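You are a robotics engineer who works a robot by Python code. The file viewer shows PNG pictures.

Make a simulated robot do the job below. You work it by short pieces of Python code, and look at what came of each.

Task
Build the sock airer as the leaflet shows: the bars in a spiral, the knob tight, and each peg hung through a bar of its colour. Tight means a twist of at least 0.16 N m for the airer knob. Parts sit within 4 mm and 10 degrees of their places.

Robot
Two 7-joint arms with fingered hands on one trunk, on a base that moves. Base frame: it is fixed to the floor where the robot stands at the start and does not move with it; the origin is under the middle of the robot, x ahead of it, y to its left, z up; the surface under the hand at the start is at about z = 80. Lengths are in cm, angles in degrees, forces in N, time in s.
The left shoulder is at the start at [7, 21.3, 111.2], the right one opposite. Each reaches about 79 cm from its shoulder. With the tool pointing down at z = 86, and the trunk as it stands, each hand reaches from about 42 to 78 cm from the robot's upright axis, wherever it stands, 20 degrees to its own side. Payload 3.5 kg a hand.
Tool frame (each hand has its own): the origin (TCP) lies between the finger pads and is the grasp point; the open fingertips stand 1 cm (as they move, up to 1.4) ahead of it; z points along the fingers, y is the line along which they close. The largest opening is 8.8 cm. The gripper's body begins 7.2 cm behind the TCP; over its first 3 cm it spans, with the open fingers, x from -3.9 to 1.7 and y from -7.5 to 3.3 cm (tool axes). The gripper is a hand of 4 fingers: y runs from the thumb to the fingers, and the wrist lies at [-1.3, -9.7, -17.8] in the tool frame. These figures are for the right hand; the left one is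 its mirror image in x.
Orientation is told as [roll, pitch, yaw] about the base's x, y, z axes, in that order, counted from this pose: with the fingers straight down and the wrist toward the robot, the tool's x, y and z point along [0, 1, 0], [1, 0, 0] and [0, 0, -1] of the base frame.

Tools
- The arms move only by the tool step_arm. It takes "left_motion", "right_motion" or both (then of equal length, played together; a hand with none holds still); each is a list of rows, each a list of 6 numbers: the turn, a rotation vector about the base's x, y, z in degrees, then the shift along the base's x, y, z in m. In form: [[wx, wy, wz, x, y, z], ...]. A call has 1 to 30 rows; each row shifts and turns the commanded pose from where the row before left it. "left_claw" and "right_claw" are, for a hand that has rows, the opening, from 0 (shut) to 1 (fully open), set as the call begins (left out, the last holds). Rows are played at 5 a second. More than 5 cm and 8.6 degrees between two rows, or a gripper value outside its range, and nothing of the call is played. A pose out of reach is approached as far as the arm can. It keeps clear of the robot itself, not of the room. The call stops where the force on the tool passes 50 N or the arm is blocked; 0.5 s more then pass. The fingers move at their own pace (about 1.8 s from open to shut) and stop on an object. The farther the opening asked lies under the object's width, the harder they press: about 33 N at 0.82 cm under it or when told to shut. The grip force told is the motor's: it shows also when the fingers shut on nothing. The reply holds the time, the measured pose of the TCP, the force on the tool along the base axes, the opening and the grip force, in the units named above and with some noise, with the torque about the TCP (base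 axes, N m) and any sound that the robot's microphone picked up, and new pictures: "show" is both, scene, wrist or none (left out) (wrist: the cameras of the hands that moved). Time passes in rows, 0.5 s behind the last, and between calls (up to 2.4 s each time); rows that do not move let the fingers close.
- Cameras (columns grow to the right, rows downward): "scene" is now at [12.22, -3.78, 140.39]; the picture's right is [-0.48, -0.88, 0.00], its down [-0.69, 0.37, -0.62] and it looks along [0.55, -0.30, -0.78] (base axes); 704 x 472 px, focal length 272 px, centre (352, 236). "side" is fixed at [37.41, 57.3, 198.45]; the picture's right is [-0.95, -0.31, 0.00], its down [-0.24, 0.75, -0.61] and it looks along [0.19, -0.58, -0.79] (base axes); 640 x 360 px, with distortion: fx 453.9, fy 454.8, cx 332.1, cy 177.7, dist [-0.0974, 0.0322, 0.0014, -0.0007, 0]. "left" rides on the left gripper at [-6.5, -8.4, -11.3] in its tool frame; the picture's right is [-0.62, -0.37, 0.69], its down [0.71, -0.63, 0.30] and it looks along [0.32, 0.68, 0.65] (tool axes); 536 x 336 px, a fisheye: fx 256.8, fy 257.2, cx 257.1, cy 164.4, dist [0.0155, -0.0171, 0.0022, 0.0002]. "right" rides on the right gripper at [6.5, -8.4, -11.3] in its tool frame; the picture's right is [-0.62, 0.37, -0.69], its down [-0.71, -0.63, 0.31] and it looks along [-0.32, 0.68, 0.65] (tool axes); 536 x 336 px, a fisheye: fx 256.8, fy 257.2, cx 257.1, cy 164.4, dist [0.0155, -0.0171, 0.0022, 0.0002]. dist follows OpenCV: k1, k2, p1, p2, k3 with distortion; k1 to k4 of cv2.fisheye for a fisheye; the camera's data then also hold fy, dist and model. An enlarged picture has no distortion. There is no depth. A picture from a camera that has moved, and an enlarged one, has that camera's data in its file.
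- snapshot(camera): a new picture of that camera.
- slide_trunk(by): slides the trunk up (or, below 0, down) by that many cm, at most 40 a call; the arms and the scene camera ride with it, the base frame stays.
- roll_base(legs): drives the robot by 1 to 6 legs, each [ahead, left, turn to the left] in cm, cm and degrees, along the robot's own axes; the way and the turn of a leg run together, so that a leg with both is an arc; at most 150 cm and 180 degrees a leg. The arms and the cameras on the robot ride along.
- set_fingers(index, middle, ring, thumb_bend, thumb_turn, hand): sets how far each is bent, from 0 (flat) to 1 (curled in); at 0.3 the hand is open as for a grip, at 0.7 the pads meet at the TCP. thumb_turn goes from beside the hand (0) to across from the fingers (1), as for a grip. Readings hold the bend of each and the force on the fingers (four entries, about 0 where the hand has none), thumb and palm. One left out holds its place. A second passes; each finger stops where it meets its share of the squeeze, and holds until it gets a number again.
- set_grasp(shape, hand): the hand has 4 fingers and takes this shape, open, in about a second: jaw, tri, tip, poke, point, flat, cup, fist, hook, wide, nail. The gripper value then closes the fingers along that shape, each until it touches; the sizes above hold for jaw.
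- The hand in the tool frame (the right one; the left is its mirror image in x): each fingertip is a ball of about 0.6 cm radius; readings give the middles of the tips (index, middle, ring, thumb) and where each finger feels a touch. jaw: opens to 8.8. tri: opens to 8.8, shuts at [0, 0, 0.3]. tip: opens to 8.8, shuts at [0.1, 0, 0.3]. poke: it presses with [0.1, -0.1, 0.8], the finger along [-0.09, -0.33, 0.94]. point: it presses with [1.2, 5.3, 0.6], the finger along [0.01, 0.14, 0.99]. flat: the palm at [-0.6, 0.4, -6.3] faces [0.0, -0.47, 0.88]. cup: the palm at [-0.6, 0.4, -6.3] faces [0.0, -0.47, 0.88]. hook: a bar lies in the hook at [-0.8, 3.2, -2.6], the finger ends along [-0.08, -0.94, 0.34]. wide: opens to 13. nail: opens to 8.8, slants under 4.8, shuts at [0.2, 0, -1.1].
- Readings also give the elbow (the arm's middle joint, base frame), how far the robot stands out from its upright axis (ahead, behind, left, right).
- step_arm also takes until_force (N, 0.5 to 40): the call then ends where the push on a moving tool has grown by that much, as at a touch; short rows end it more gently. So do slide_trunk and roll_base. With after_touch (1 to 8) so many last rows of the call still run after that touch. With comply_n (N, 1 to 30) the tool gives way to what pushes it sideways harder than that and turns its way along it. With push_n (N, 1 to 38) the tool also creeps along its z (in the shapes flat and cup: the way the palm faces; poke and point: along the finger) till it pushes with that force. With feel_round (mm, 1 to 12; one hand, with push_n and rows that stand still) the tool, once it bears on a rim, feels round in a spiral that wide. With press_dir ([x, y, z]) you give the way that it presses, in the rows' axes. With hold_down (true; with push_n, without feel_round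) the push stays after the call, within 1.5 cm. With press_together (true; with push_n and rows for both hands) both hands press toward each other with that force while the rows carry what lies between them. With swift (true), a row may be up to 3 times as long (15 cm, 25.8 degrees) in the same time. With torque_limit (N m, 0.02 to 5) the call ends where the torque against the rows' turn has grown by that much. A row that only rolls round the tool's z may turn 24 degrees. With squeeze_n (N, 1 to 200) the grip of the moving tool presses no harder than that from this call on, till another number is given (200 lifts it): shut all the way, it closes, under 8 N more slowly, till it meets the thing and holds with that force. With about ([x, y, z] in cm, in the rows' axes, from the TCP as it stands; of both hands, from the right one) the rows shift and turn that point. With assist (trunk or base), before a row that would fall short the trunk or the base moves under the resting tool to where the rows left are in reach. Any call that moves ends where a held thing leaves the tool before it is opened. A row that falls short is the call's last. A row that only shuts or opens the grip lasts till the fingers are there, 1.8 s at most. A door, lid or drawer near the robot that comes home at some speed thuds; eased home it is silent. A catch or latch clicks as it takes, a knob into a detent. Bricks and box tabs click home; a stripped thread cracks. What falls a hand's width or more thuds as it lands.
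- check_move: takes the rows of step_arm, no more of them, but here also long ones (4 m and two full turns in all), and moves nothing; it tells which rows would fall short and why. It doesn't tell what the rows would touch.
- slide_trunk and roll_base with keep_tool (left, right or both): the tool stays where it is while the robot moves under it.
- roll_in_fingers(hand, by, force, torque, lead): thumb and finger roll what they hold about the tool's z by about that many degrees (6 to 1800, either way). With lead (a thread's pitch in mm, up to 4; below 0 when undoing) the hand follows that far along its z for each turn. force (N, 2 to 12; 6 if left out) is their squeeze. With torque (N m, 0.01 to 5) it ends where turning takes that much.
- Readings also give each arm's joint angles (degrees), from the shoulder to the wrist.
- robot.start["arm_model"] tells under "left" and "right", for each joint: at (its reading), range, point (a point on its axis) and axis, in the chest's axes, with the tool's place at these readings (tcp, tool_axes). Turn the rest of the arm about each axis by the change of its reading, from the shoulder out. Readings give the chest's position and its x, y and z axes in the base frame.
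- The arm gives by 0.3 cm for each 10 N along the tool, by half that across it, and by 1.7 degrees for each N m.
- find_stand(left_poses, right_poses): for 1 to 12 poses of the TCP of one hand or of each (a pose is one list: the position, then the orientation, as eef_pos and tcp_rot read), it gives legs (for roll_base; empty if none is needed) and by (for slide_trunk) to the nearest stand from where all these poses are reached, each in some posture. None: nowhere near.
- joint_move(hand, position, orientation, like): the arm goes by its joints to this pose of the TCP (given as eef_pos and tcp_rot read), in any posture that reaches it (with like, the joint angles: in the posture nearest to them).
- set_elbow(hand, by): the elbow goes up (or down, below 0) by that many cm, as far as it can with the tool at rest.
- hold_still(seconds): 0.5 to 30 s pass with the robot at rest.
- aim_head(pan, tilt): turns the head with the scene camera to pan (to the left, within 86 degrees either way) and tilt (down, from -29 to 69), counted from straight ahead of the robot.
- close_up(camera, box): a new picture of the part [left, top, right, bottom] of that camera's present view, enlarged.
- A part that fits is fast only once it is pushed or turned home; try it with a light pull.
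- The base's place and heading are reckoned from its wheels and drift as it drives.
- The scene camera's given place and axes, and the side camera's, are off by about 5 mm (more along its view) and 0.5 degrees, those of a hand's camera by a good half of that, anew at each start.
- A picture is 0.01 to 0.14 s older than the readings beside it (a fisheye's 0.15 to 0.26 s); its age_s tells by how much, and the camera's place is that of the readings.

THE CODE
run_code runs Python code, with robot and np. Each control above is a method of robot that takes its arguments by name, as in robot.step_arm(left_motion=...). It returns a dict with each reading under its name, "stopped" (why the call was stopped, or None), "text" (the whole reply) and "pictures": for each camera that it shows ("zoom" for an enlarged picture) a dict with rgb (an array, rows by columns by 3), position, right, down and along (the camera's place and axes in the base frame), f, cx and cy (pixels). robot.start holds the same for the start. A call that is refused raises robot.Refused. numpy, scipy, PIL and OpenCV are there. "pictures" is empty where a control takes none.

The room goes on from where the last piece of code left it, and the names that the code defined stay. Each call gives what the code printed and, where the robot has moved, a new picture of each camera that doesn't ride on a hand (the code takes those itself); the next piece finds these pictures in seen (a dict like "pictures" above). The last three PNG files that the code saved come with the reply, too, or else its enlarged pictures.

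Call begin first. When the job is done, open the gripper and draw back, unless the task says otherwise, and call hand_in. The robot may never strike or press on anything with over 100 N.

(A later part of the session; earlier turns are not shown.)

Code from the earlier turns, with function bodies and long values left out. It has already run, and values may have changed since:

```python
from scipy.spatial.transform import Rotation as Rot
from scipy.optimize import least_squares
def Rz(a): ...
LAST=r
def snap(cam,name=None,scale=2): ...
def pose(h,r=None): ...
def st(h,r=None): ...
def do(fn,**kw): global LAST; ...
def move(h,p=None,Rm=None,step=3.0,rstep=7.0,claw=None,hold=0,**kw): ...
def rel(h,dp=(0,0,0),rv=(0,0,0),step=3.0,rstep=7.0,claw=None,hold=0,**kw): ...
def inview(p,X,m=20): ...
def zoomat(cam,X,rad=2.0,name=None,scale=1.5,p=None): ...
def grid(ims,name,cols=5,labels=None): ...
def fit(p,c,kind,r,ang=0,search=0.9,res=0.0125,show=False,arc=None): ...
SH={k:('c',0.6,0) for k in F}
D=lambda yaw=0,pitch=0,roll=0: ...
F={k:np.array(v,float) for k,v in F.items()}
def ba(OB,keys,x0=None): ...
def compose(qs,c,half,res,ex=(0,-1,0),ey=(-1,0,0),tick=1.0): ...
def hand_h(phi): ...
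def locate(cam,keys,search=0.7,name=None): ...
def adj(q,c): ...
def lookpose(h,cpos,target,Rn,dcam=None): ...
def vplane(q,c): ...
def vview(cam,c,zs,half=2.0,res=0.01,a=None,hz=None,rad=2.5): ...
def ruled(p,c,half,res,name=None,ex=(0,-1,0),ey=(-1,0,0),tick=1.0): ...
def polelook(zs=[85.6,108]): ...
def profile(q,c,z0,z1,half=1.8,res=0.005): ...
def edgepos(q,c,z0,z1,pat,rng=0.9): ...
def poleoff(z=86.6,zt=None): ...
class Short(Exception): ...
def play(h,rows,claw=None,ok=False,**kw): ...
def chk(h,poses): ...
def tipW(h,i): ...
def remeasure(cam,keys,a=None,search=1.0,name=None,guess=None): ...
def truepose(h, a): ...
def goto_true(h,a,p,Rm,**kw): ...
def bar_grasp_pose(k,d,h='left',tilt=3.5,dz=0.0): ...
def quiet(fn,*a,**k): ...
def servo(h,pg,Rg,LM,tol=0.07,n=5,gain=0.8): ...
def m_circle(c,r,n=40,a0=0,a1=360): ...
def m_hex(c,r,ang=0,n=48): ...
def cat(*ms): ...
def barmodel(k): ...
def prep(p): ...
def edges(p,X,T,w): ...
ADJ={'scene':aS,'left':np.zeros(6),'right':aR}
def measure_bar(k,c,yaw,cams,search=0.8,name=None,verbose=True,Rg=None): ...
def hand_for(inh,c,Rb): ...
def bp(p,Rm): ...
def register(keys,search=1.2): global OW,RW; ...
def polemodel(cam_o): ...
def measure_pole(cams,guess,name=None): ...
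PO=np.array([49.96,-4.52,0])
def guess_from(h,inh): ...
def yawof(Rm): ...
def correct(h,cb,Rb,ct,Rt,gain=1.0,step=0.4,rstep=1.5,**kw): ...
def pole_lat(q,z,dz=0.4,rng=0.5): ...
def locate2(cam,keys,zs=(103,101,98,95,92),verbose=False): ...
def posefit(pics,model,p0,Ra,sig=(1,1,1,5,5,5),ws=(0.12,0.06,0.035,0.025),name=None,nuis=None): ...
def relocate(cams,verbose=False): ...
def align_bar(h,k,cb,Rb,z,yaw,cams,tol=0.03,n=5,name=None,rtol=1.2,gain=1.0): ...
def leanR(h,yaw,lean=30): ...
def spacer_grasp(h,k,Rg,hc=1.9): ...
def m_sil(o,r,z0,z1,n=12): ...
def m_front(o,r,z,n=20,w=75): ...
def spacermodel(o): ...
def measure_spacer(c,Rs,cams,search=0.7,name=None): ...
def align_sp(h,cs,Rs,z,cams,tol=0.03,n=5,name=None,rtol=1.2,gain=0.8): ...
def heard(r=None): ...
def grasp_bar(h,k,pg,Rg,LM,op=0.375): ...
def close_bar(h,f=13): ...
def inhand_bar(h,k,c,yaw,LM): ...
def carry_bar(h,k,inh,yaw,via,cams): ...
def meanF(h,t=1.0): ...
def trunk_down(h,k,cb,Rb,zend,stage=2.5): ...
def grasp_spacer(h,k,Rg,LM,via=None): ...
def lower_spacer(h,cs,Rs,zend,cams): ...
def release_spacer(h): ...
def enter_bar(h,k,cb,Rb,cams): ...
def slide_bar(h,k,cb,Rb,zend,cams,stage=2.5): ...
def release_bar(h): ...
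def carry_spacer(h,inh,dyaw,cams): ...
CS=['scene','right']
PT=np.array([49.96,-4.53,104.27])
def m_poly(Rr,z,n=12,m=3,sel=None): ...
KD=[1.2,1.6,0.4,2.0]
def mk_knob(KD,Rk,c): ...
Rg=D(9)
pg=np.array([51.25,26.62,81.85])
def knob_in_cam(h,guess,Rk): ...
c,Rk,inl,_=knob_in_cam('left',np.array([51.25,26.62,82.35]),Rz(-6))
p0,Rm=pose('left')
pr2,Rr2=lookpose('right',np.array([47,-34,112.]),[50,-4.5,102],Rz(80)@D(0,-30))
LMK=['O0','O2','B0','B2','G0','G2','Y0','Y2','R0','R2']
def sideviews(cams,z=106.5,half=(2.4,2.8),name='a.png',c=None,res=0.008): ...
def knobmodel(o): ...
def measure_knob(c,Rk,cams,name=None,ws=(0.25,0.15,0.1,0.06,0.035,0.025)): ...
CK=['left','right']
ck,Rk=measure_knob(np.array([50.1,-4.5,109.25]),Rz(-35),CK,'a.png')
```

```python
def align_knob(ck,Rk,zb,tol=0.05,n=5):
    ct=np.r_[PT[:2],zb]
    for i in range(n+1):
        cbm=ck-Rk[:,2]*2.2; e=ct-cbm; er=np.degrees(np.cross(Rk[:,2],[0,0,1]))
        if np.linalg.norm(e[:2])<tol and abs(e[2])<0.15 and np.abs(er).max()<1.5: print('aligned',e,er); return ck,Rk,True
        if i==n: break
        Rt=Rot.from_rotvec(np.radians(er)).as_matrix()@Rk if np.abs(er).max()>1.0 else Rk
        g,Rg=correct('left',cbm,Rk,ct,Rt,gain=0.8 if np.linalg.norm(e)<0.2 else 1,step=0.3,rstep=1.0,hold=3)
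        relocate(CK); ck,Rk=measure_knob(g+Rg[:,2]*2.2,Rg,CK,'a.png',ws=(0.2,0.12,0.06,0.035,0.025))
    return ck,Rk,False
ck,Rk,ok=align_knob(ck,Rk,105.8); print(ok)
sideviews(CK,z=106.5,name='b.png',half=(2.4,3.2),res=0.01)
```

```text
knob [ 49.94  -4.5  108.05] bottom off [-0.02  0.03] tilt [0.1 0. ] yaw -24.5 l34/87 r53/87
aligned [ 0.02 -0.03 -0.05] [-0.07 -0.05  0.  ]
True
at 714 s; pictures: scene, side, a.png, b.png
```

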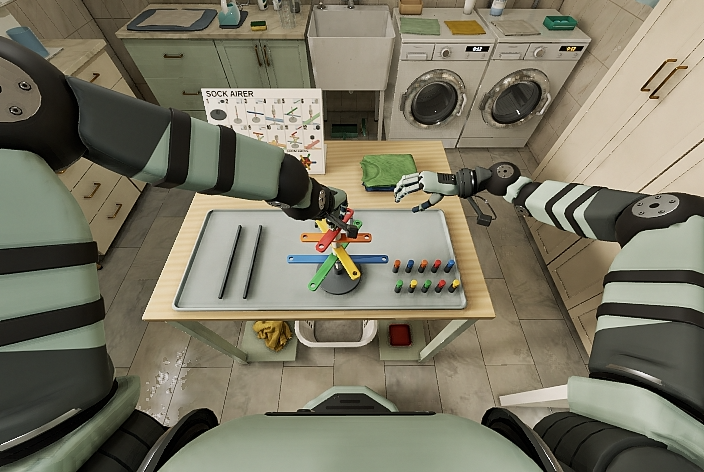

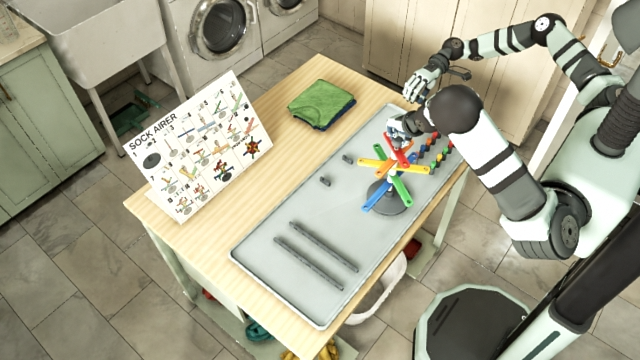

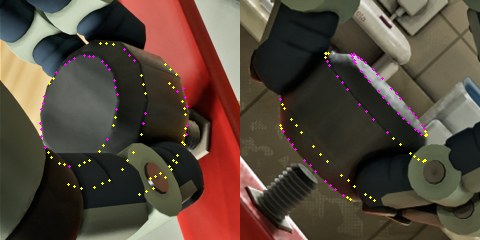

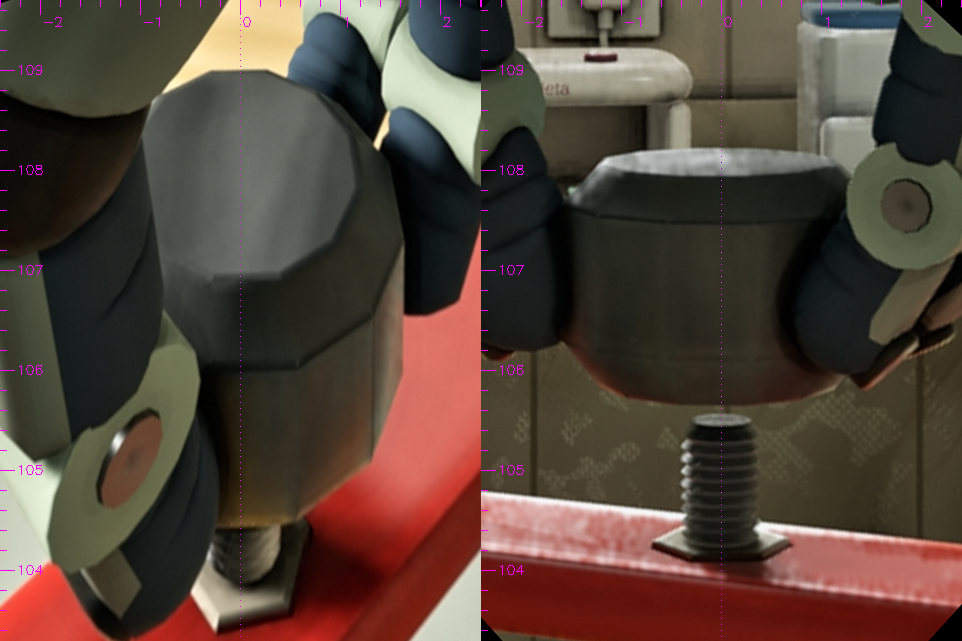

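```python
import inspect
print(st('left')); print(st('right'))
print(ck, Rk)
print({k:v for k,v in LAST.items() if k not in ('pictures','text')})
```

```text
left pos [ 49.85  -4.82 107.17] eul [  1.2  -0.9 -20.1] F [0.  0.2 0.1] T [-0.   -0.02 -0.03] gap 2.29 grip 10.5 ff [3.6, 6.5, 0.1, 0.0, 9.7, 0.0] | stop: None
   > left joints allow a turn about the tool's z of: [200.0, -70.0]
   > stops so far: 2
None
right pos [ 54.92 -21.38 107.5 ] eul [  2.  -36.4  82.3] F [0.8 1.  0.6] T [-0.06  0.01 -0.04] gap 4.34 grip 0.1 ff [0.1, 0.1, 0.0, 0.0, 0.0, 0.0] | stop: None
   > left joints allow a turn about the tool's z of: [200.0, -70.0]
   > stops so far: 2
None
[ 49.94  -4.5  108.05] [[ 0.91  0.42  0.  ]
 [-0.42  0.91 -0.  ]
 [-0.    0.    1.  ]]
{'stopped': None, 'clock': 713.5, 'left_eef_pos': [45.94, -28.82, 107.17], 'left_tcp_rot': [1.2, -0.9, -40.8], 'left_force': [0.1, 0.2, 0.1], 'left_mean force': [-0.01, 0.04, -0.29], 'left_ft_torque': [-0.01, -0.02, -0.03], 'left_finger_gap': 2.29, 'left_gripper_force': 10.5, 'left_shape': 'tri', 'left_bend': [0.61, 0.59, 1.0, 0.59, 1.0], 'left_finger forces': [3.6, 6.5, 0.1, 0.0, 9.7, 0.0], 'left_fingertips': [[-0.71, 1.55, 0.32], [0.72, 1.8, 0.32], [2.09, -0.36, -5.5], [-0.08, -1.82, 0.22]], 'left_touch': [[-0.45, 1.22, 0.23], [0.78, 1.52, 0.29], None, [0.02, -1.45, 0.2]], 'left_joint angles': [134.7, 8.6, 41.8, 114.3, 32.0, 11.3, -10.9], 'left_elbow': [33.67, -2.21, 146.03], 'right_eef_pos': [44.83, -46.11, 107.5], 'right_tcp_rot': [2.0, -36.4, 61.6], 'right_force': [1.1, 0.7, 0.6], 'right_mean force': [-0.13, -0.17, 0.02], 'right_ft_torque': [-0.05, 0.03, -0.04], 'right_finger_gap': 4.34, 'right_gripper_force': 0.1, 'right_shape': 'jaw', 'right_bend': [0.5, 0.5, 0.5, 0.51, 1.0], 'right_finger forces': [0.1, 0.1, 0.0, 0.0, 0.0,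 0.0], 'right_fingertips': [[0.58, 2.84, 0.34], [-0.94, 2.8, 0.31], [-2.31, 2.78, -0.08], [-0.02, -2.94, 0.21]], 'right_joint angles': [103.4, 38.1, 30.0, 71.6, -49.6, -47.4, -70.2], 'right_elbow': [13.51, -60.7, 129.74], "left joints allow a turn about the tool's z of": [200.0, -70.0], 'trunk travel left (down, up)': [-82.9, 1.1], 'robot x, y, heading': [-2.01, -13.88, -20.7], 'stands out': [59.7, 26.5, 30.5, 45.9], 'chest position': [-1.73, -14.1, 126.54], 'chest axes': [[0.9351, -0.3544, -0.0036], [0.3544, 0.9351, 0.0009], [0.0031, -0.0021, 1.0]], 'head pan, tilt': [0.1, 54.9], 'stops so far': 2}
at 714 s; pictures: none, as the robot has not moved
```

```python
relocate(CK); ck,Rk=measure_knob(ck,Rk,CK,'a.png',ws=(0.2,0.12,0.06,0.035,0.025))
F0=meanF('left',1.0); print(F0)
p0,_=pose('left')
r=rel('left',(0,0,-0.9),step=0.08,until_force=1.5); st('left'); print(r['text'][-300:])
print(meanF('left',1.0)-F0, pose('left')[0]-p0)
relocate(CK); ck,Rk=measure_knob(ck+pose('left')[0]-p0,Rk,CK,'b.png',ws=(0.25,0.12,0.06,0.035,0.025))
sideviews(CK,z=105.6,name='c.png')
```

```text
knob [ 49.93  -4.5  108.09] bottom off [-0.03  0.03] tilt [-0. -0.] yaw -24.8 l36/87 r54/87
[-0.35  0.07 -0.21]
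left pos [ 49.83  -4.67 106.27] eul [  1.3  -0.8 -20. ] F [-0.  -0.8  0.2] T [ 0.01  0.05 -0.01] gap 2.29 grip 10.1 ff [3.7, 6.3, 0.0, 0.0, 9.8, 0.0] | stop: stopped in row 12 (left hand): the force on the tool changed by as much as was asked; the commanded pose now lies on the row's line, as far along as the tool got
   > left joints allow a turn about the tool's z of: [200.0, -70.0]
   > stops so far: 2
   > stopped in row 12 (left hand): the force on the tool changed by as much as was asked; the commanded pose now lies on the row's line, as far along as the tool got
.54]
chest axes: [[0.9351, -0.3545, -0.0037], [0.3545, 0.9351, 0.001], [0.0031, -0.0023, 1.0]]
head pan, tilt: [0.1, 54.9]
stops so far: 2
stopped in row 12 (left hand): the force on the tool changed by as much as was asked; the commanded pose now lies on the row's line, as far along as the tool got
[ 0.07 -0.19 -1.07] [-0.    0.17 -0.89]
knob [ 49.96  -4.49 107.08] bottom off [-0.02  0.02] tilt [-0.5  0.4] yaw -25.4 l40/87 r52/87
at 719 s; pictures: scene, side, a.png, b.png, c.png
```

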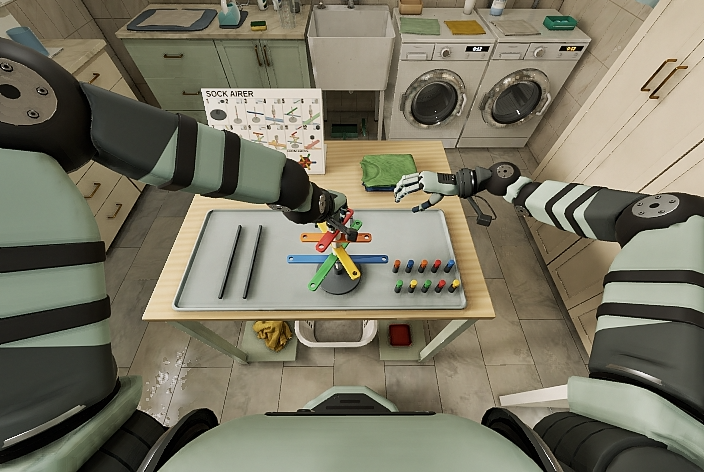

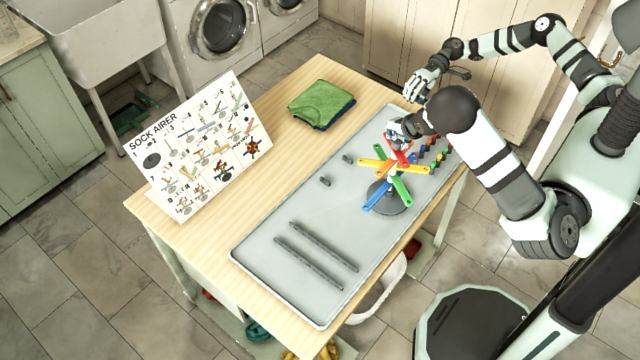

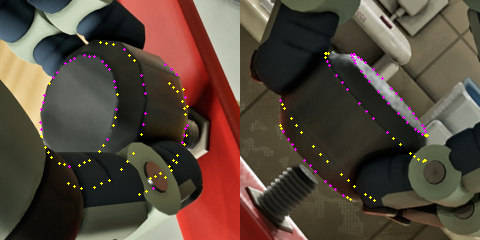

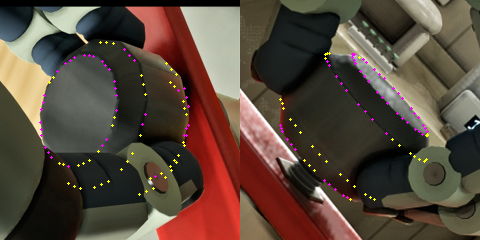

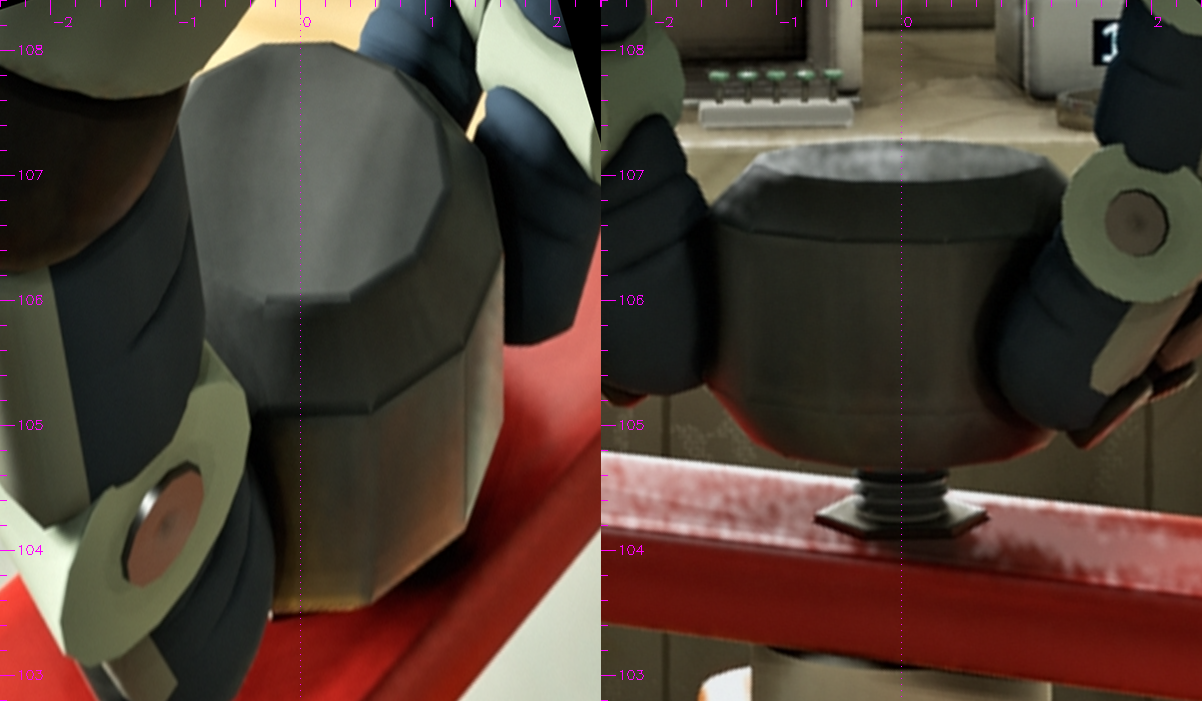

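```python
F0=meanF('left',2.0); print(F0)
p0,_=pose('left')
r=rel('left',(0,0,-0.35),step=0.04,until_force=2.5); st('left')
print(meanF('left',2.0)-F0, pose('left')[0]-p0)
relocate(CK); ck,Rk=measure_knob(ck+[0,0,-0.15],Rk,CK,'b.png',ws=(0.25,0.12,0.06,0.035,0.025))
sideviews(['right'],z=105.6,name='c.png')
```

```text
[-0.38 -0.69 -1.26]
left pos [ 49.87  -4.7  106.26] eul [  1.3  -0.9 -20.1] F [-1.  -0.5  0.8] T [ 0.05  0.01 -0.01] gap 2.28 grip 10.3 ff [3.8, 5.4, 0.0, 0.0, 9.0, 0.0] | stop: stopped in row 5 (left hand): the force on the tool changed by as much as was asked; the commanded pose now lies on the row's line, as far along as the tool got
   > left joints allow a turn about the tool's z of: [200.0, -70.0]
   > stops so far: 2
   > stopped in row 5 (left hand): the force on the tool changed by as much as was asked; the commanded pose now lies on the row's line, as far along as the tool got
[ 0.84 -1.03  2.48] [-0.04  0.01 -0.03]
knob [ 49.95  -4.54 107.13] bottom off [-0.02 -0.03] tilt [-0.5  0.2] yaw -24.6 l27/87 r49/87
at 724 s; pictures: scene, side, b.png, c.png
```

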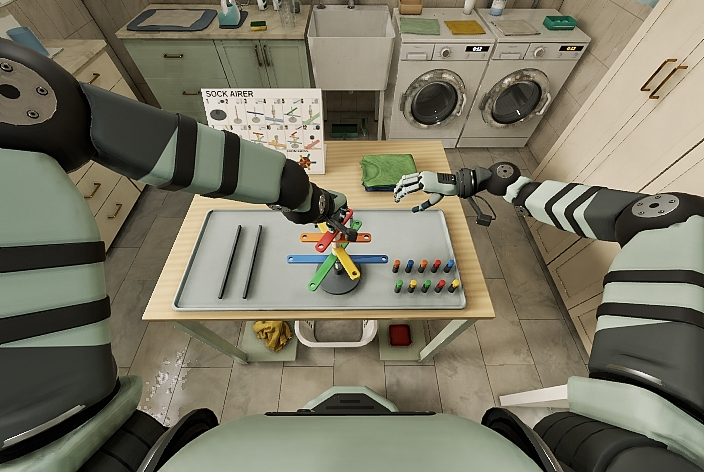

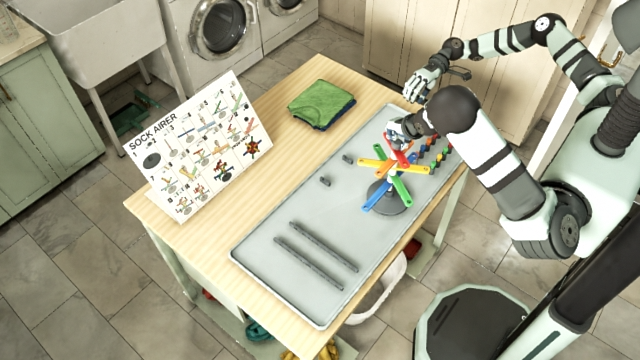

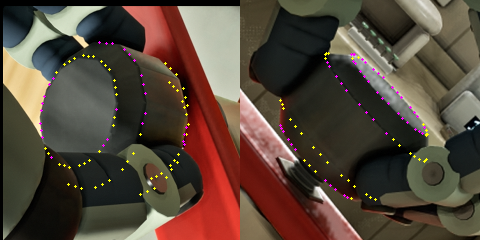

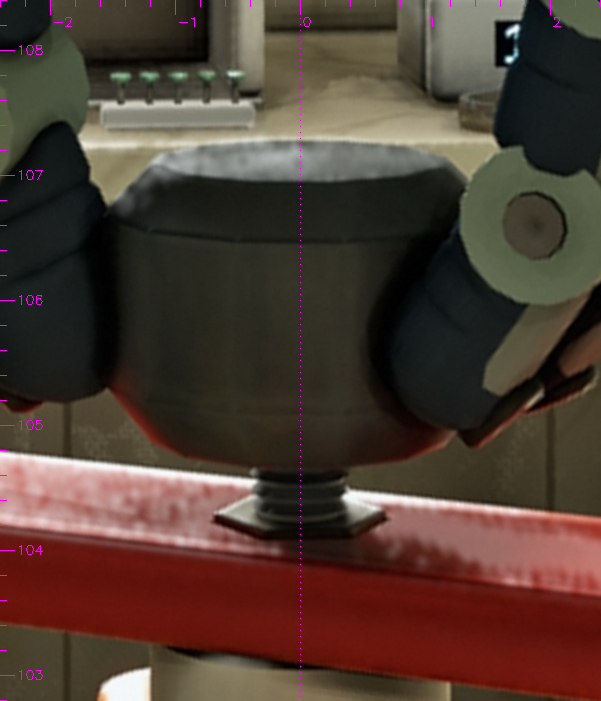

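```python
print(chk('left',[(pose('left')[0],Rz(-75)@pose('left')[1])]))
p0,_=pose('left')
r=rel('left',(0,0,-0.026),(0,0,-75),rstep=5,torque_limit=0.10,comply_n=1.5,hold=3); st('left'); print(heard())
print(meanF('left',1.5), pose('left')[0]-p0)
relocate(CK+['scene']); ck,Rk=measure_knob(ck,Rz(-75)@Rk,CK+['scene'],'b.png',ws=(0.25,0.12,0.06,0.035,0.025))
sideviews(['right','scene'],z=105.6,name='c.png')
```

```text
every row is in reach
left pos [ 49.67  -4.43 106.2 ] eul [  1.2  -0.9 -94.7] F [-0.7 -0.5  2.9] T [ 0.02 -0.02  0.04] gap 2.25 grip 10.0 ff [3.5, 6.8, 0.0, 0.0, 9.9, 0.0] | stop: None
   > left joints allow a turn about the tool's z of: [130.0, -150.0]
   > stops so far: 2
[]
[0.05 0.05 1.75] [-0.16  0.26 -0.06]
knob [ 49.96  -4.53 107.14] bottom off [0. 0.] tilt [-0.  -0.2] yaw -100.5 l37/87 r25/87 s35/87
at 730 s; pictures: scene, side, b.png, c.png
```

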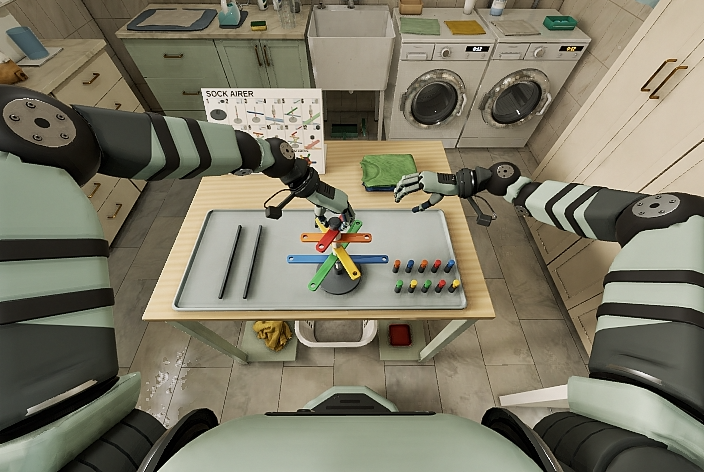

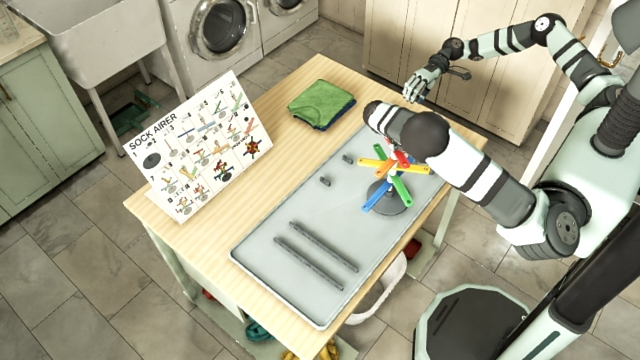

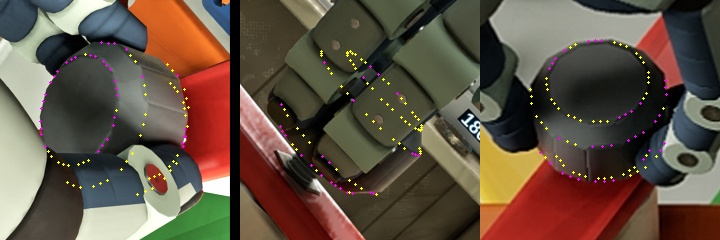

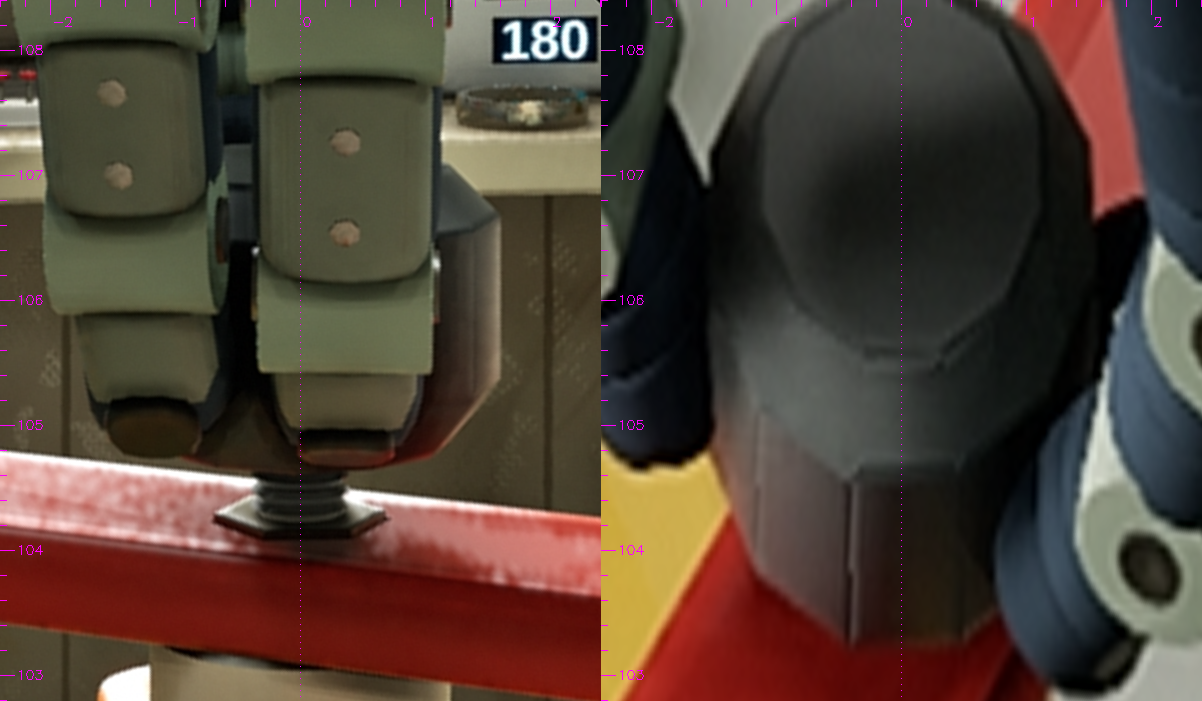

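```python
rel('left',claw=0.5,hold=6); st('left')
rel('left',(0,0,0.3),step=0.3,hold=2)
do('set_grasp',shape='tip',hand='left'); st('left')
move('left',pose('left')[0],D(-70),rstep=5,claw=0.48,hold=4); st('left'); print(LAST['left_fingertips'])
relocate(CK+['scene']); ck,Rk=measure_knob(ck,Rk,CK+['scene'],'b.png',ws=(0.25,0.12,0.06,0.035,0.025))
sideviews(['right','scene'],z=105.6,name='c.png')
```

```text
left pos [ 49.66  -4.41 106.2 ] eul [  1.1  -0.9 -94.8] F [-0.   0.1 -0.1] T [-0.02  0.02 -0.02] gap 4.4 grip 0.1 ff [0.0, 0.0, 0.0, 0.1, 0.0, 0.1] | stop: None
   > left joints allow a turn about the tool's z of: [130.0, -150.0]
   > stops so far: 2
left pos [ 49.6   -4.29 106.47] eul [  1.2  -0.9 -94.8] F [ 0.6 -0.1 -0.6] T [-0.01 -0.01 -0.02] gap 8.13 grip 0.1 ff [0.0, 0.0, 0.0, 0.0, 0.1, 0.1] | stop: None
   > stops so far: 2
left pos [ 49.63  -4.38 106.5 ] eul [  0.    0.  -70.3] F [ 0.1 -0.1  0.7] T [ 0.03 -0.03  0.02] gap 4.24 grip 0.0 ff [0.1, 0.1, 0.0, 0.0, 0.0, 0.0] | stop: None
   > left joints allow a turn about the tool's z of: [160.0, -120.0]
   > stops so far: 2
[[0.08, 2.7, 0.31], [0.74, -0.27, -3.94], [2.18, -0.53, -4.6], [0.03, -2.77, 0.25]]
knob [ 50.04  -4.56 106.98] bottom off [ 0.02 -0.08] tilt [-1.5  1.6] yaw -98.8 l52/87 r32/87 s40/87
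at 736 s; pictures: scene, side, b.png, c.png
```

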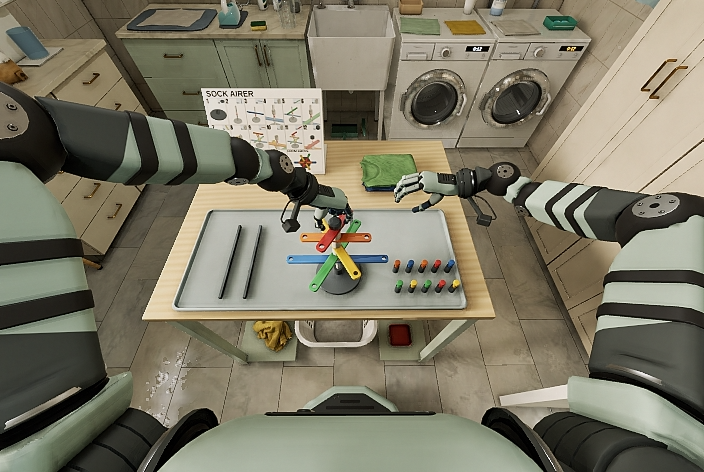

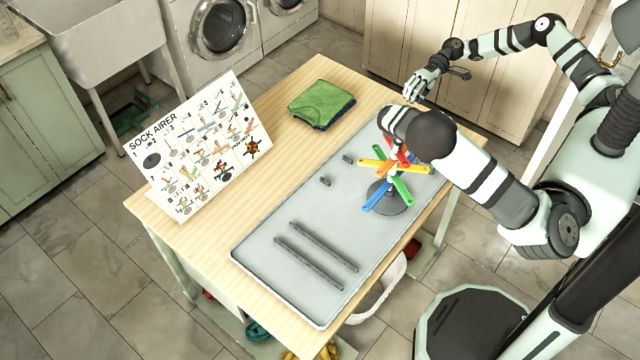

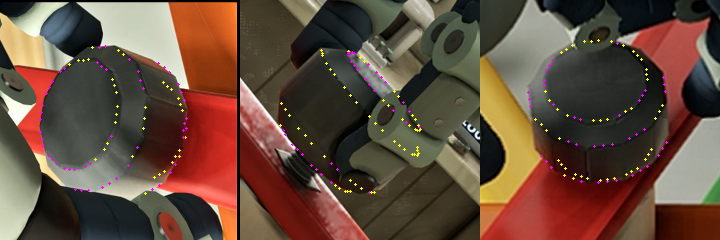

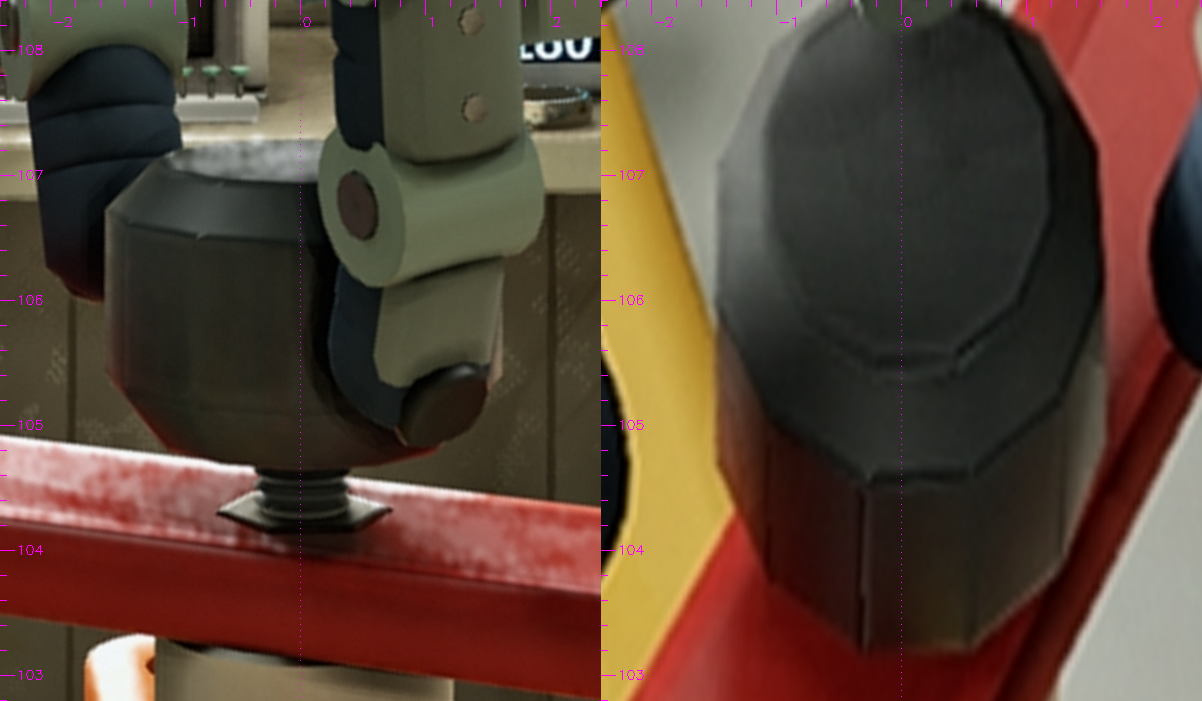

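```python
F0_={k:F[k].copy() for k in LMK}
def airer(cam='scene',a=np.zeros(6),search=0.9,name=None):
    ps=snap(cam); ob={}; ims=[]
    for k in LMK:
        if not inview(ps,F[k]): continue
        q=adj(zoomat(cam,F[k],p=ps,rad=search+1),a)
        o=fit(q,F[k],*SH[k],search=search,show=True)
        if o is None: continue
        ims.append(o['im'])
        if o['q']>0.65 and abs(o['r']-0.6)<0.05: ob[k]=o['X']
    if name: grid(ims,name)
    ks=list(ob)
    def rs(x): return np.concatenate([(Rz(x[2])@(F0_[k]-PO)+PO+[x[0],x[1],0]-ob[k])[:2] for k in ks])
    s=least_squares(rs,np.zeros(3),loss='soft_l1',f_scale=0.05)
    print('airer shift/turn vs F0_',s.x,{k:r.round(2).tolist() for k,r in zip(ks,rs(s.x).reshape(-1,2))})
    return s.x,ob
x,ob=airer(name='a.png')
```

```text
airer shift/turn vs F0_ [-0.03  0.03  0.78] {'O0': [-0.08, -0.04], 'O2': [0.1, -0.02], 'B0': [-0.07, -0.01], 'B2': [0.05, -0.01], 'G0': [-0.06, -0.19], 'G2': [0.06, 0.21], 'Y2': [0.03, 0.06], 'R2': [-0.03, 0.04]}
at 736 s; pictures: a.png
```

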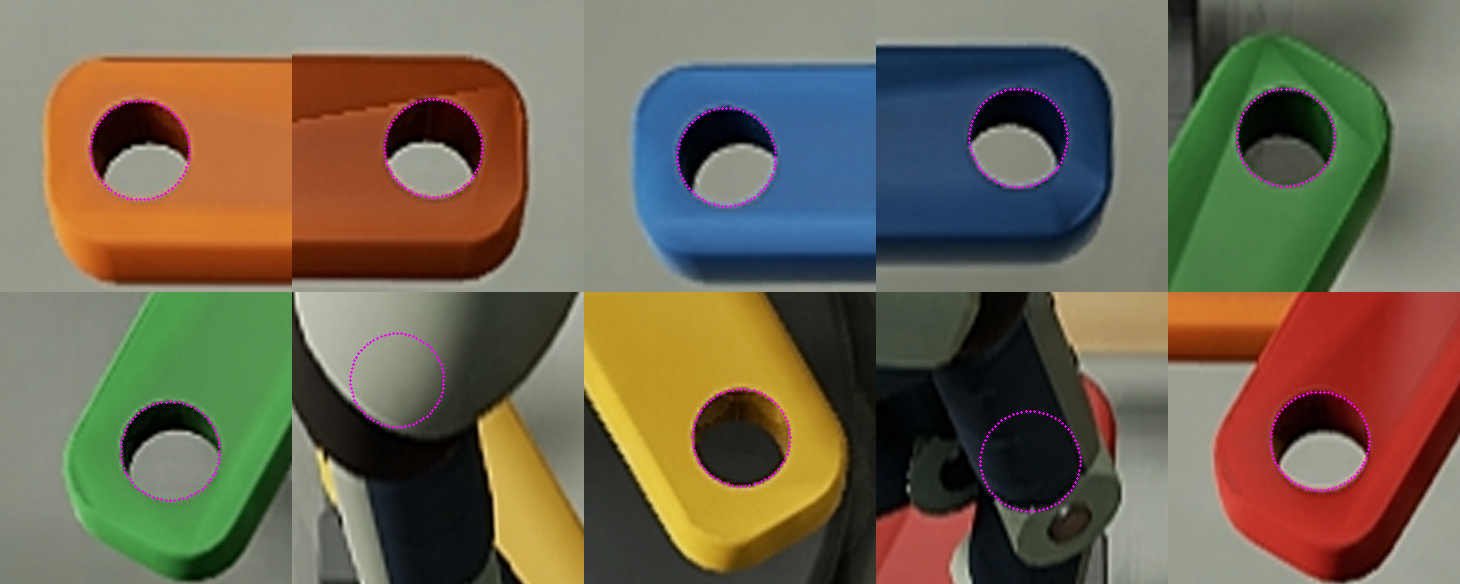

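```python
def upd(x,ob):
    for k in LMK:
        if k in ob: F[k]=ob[k].copy()
        else:
            k2=k[0]+('0' if k[1]=='2' else '2')
            if k2 in ob:
                c=PO+[x[0],x[1],0]; F[k]=np.r_[2*c[:2]-ob[k2][:2],F[k][2]]
            else: F[k]=Rz(x[2])@(F0_[k]-PO)+PO+[x[0],x[1],0]
upd(x,ob); ADJ['scene']=np.zeros(6)
def centre(zt,tol=0.07,n=4):
    for i in range(n+1):
        relocate(['left']); tp,tR=truepose('left',ADJ['left']); e=np.r_[ck[:2],zt]-tp
        if np.linalg.norm(e[:2])<tol and abs(e[2])<0.1 or i==n: break
        rel('left',e*0.85,step=0.3,hold=2)
    print('centre',i,tp,e,np.degrees(np.cross(tR[:,2],[0,0,-1])))
relocate(CK,verbose=True); ck,Rk=measure_knob(ck,Rk,CK+['scene'],'b.png',ws=(0.25,0.12,0.06,0.035,0.025))
centre(106.45)
sideviews(['right','scene'],z=105.6,name='c.png')
```

```text
left ['O2', 'B2', 'G2', 'Y0', 'Y2', 'R2'] [] [-0.05 -0.01 -0.08  0.03  0.21 -0.29] cost 30.0
right ['O2', 'B2', 'G0', 'G2', 'Y2'] [] [ 0.12 -0.97  0.   -1.28 -0.19 -1.03] cost 37.9
knob [ 49.98  -4.5  107.06] bottom off [-0.04 -0.01] tilt [-1.2  1.5] yaw -98.4 l51/87 r26/87 s44/87
centre 4 [ 50.    -4.39 106.54] [-0.02 -0.11 -0.09] [ 0.01 -0.03  0.  ]
at 739 s; pictures: scene, side, b.png, c.png
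```

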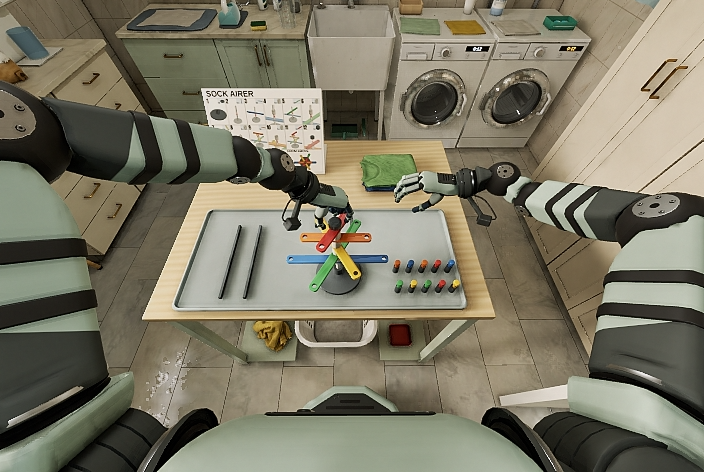

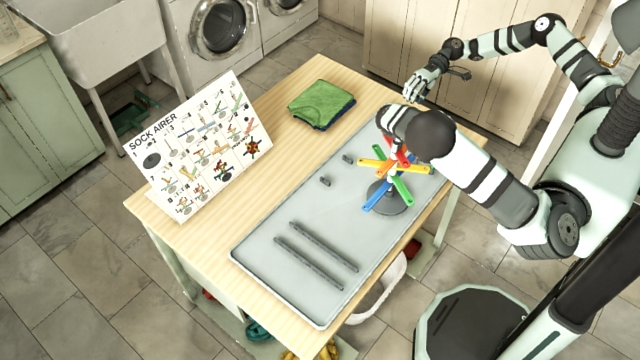

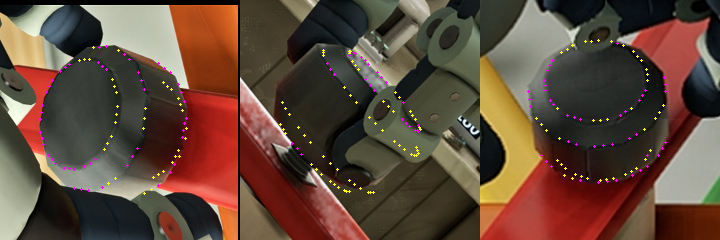

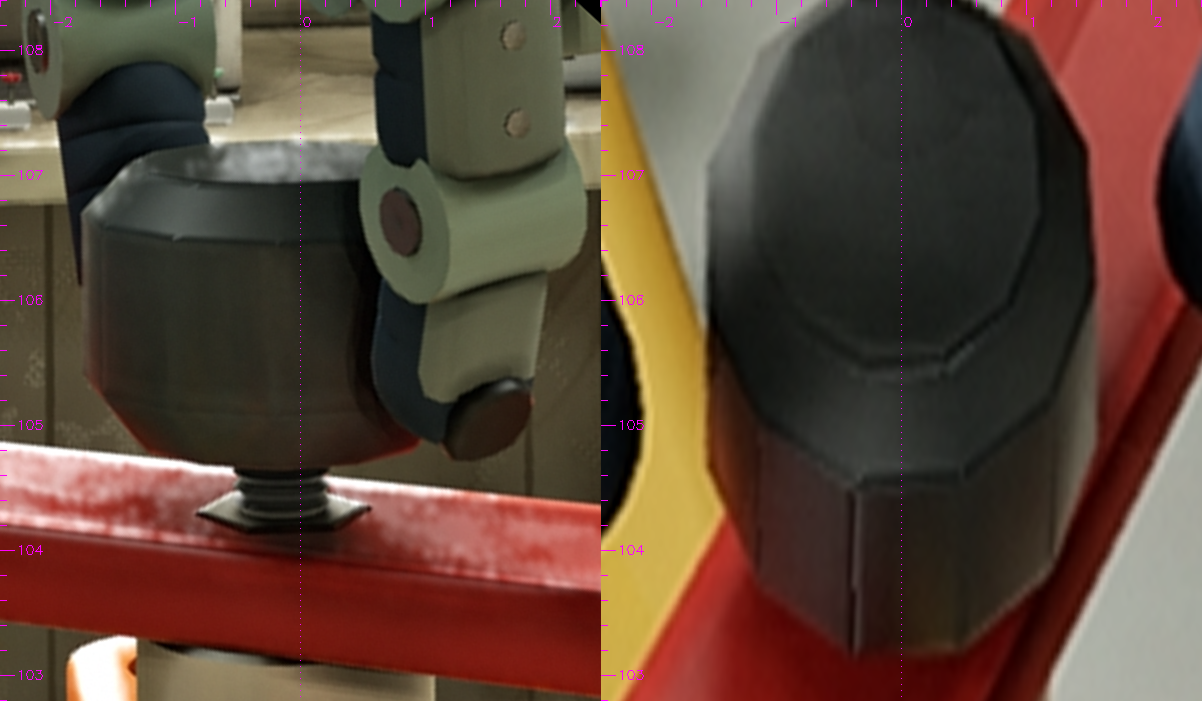

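```python
rel('left',claw=0.40,hold=3); 
r=do('roll_in_fingers',hand='left',by=360,force=5,torque=0.1,lead=1.25); print(r['text']); st('left')
x,ob=airer()
sideviews(['right','scene'],z=105.6,name='c.png')
```

```text
clock: 768.6
left_eef_pos: [46.23, -28.47, 106.33]
left_tcp_rot: [0.0, 0.0, -91.0]
left_force: [0.4, 0.4, 0.1]
left_mean force: [-0.02, 0.32, -0.03]
left_ft_torque: [-0.02, -0.01, 0.0]
left_finger_gap: 3.81
left_gripper_force: 0.0
left_shape: tip
left_bend: [0.54, 0.94, 0.96, 0.53, 1.0]
left_finger forces: [0.0, 0.0, 0.1, 0.0, 0.0, 0.0]
left_fingertips: [[-0.02, 2.39, 0.25], [0.68, -0.24, -4.11], [2.09, -0.52, -4.82], [-0.09, -2.47, 0.16]]
left_joint angles: [128.8, 17.6, 32.2, 101.7, 1.8, -17.9, -67.1]
left_elbow: [37.01, 2.16, 142.59]
right_eef_pos: [44.83, -46.09, 107.51]
right_tcp_rot: [2.0, -36.4, 61.6]
right_force: [-0.6, 0.3, 0.6]
right_mean force: [-0.06, 0.05, -0.1]
right_ft_torque: [-0.01, 0.0, -0.04]
right_finger_gap: 4.34
right_gripper_force: 0.0
right_shape: jaw
right_bend: [0.5, 0.5, 0.5, 0.51, 1.0]
right_finger forces: [0.1, 0.0, 0.1, 0.1, 0.0, 0.0]
right_fingertips: [[0.58, 2.84, 0.34], [-0.94, 2.8, 0.31], [-2.31, 2.78, -0.08], [-0.02, -2.94, 0.21]]
right_joint angles: [103.5, 38.1, 30.0, 71.7, -49.6, -47.3, -70.2]
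right_elbow: [13.3, -60.39, 129.92]
trunk travel left (down, up): [-83.0, 1.0]
robot x, y, heading: [-2.01, -13.88, -20.7]
stands out: [59.7, 26.5, 35.6, 45.9]
chest position: [-1.67, -14.18, 126.61]
chest axes: [[0.9351, -0.3544, -0.0037], [0.3544, 0.9351, 0.0007], [0.0032, -0.002, 1.0]]
head pan, tilt: [0.1, 54.9]
stops so far: 2
fingers rolled: 360.0
strokes: 13
left pos [ 49.99  -4.39 106.33] eul [  0.    0.  -70.3] F [0.2 0.5 0.1] T [-0.02 -0.02  0.  ] gap 3.81 grip 0.0 ff [0.0, 0.0, 0.1, 0.0, 0.0, 0.0] | stop: None
   > stops so far: 2
   > fingers rolled: 360.0
   > strokes: 13
airer shift/turn vs F0_ [-0.04  0.04  0.76] {'O0': [-0.06, -0.03], 'O2': [0.08, -0.03], 'B0': [-0.08, 0.01], 'B2': [0.04, -0.0], 'G0': [-0.08, -0.15], 'G2': [0.05, 0.2], 'Y2': [0.02, 0.04], 'R2': [-0.01, 0.02]}
at 769 s; pictures: scene, side, c.png
```

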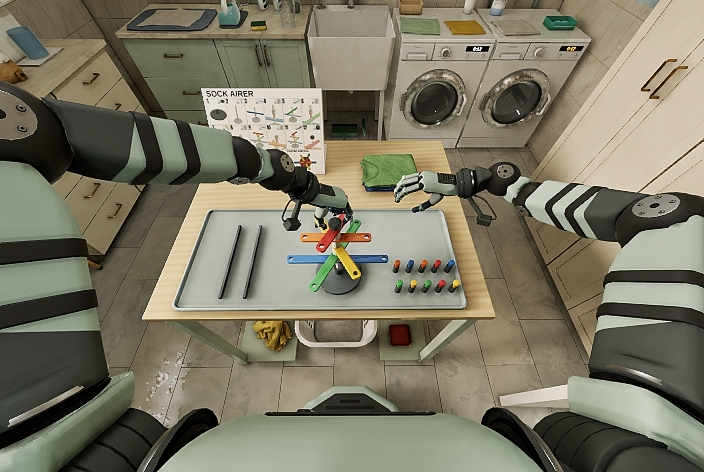

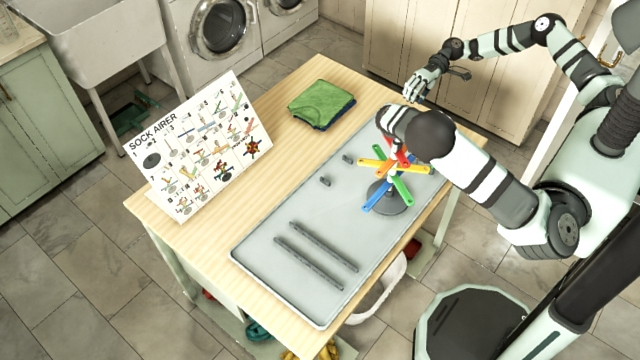

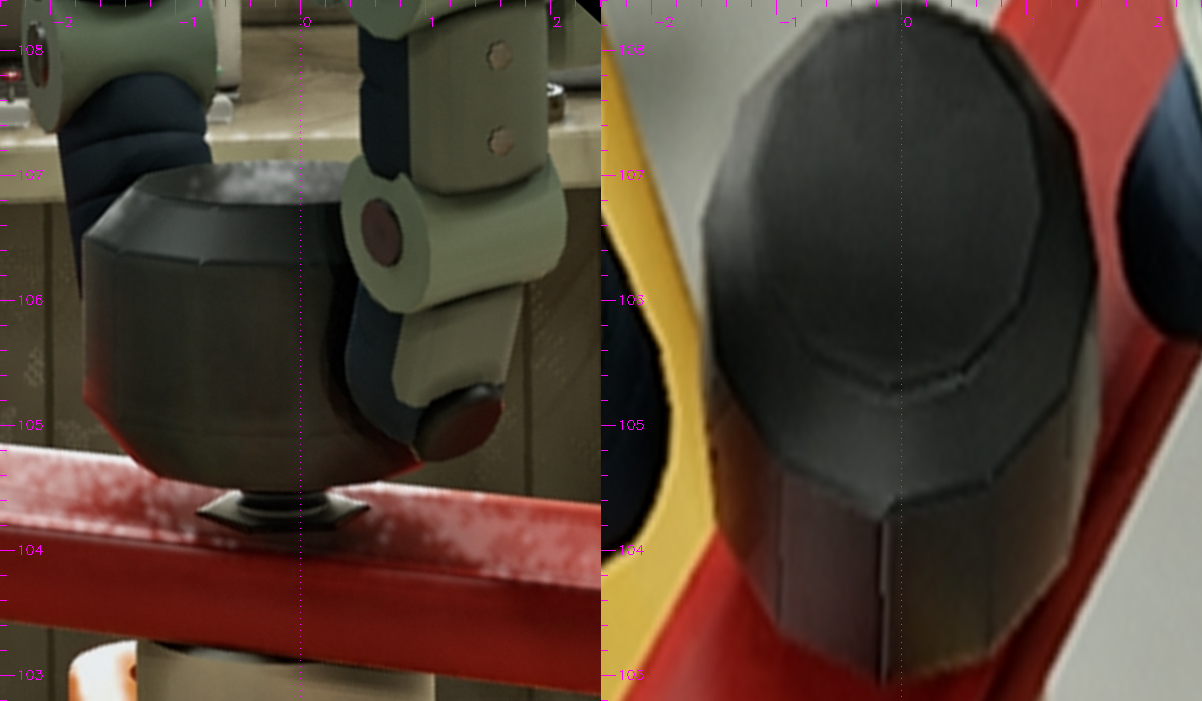

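```python
r=do('roll_in_fingers',hand='left',by=720,force=5,torque=0.08,lead=1.75); print(r['text'].split('stops so far')[1]); st('left')
x,ob=airer()
sideviews(['right','scene'],z=105.6,name='c.png')
```

```text
: 2
fingers rolled: 718.0
strokes: 24
stopped: it turns too hard, or the strokes slip, at about 0.05 N m
left pos [ 49.96  -4.4  105.99] eul [  0.1   0.  -70.3] F [ 0.3  0.  -0.6] T [0.01 0.03 0.03] gap 3.63 grip 0.1 ff [0.0, 0.0, 0.1, 0.0, 0.0, 0.0] | stop: it turns too hard, or the strokes slip, at about 0.05 N m
   > stops so far: 2
   > fingers rolled: 718.0
   > strokes: 24
   > stopped: it turns too hard, or the strokes slip, at about 0.05 N m
airer shift/turn vs F0_ [-0.04  0.03  0.83] {'O0': [-0.02, -0.03], 'O2': [0.04, -0.03], 'B0': [-0.1, 0.03], 'B2': [0.06, 0.02], 'G0': [-0.08, -0.12], 'G2': [0.05, 0.18], 'Y2': [-0.0, 0.0], 'R2': [0.0, 0.01]}
at 819 s; pictures: scene, side, c.png
```

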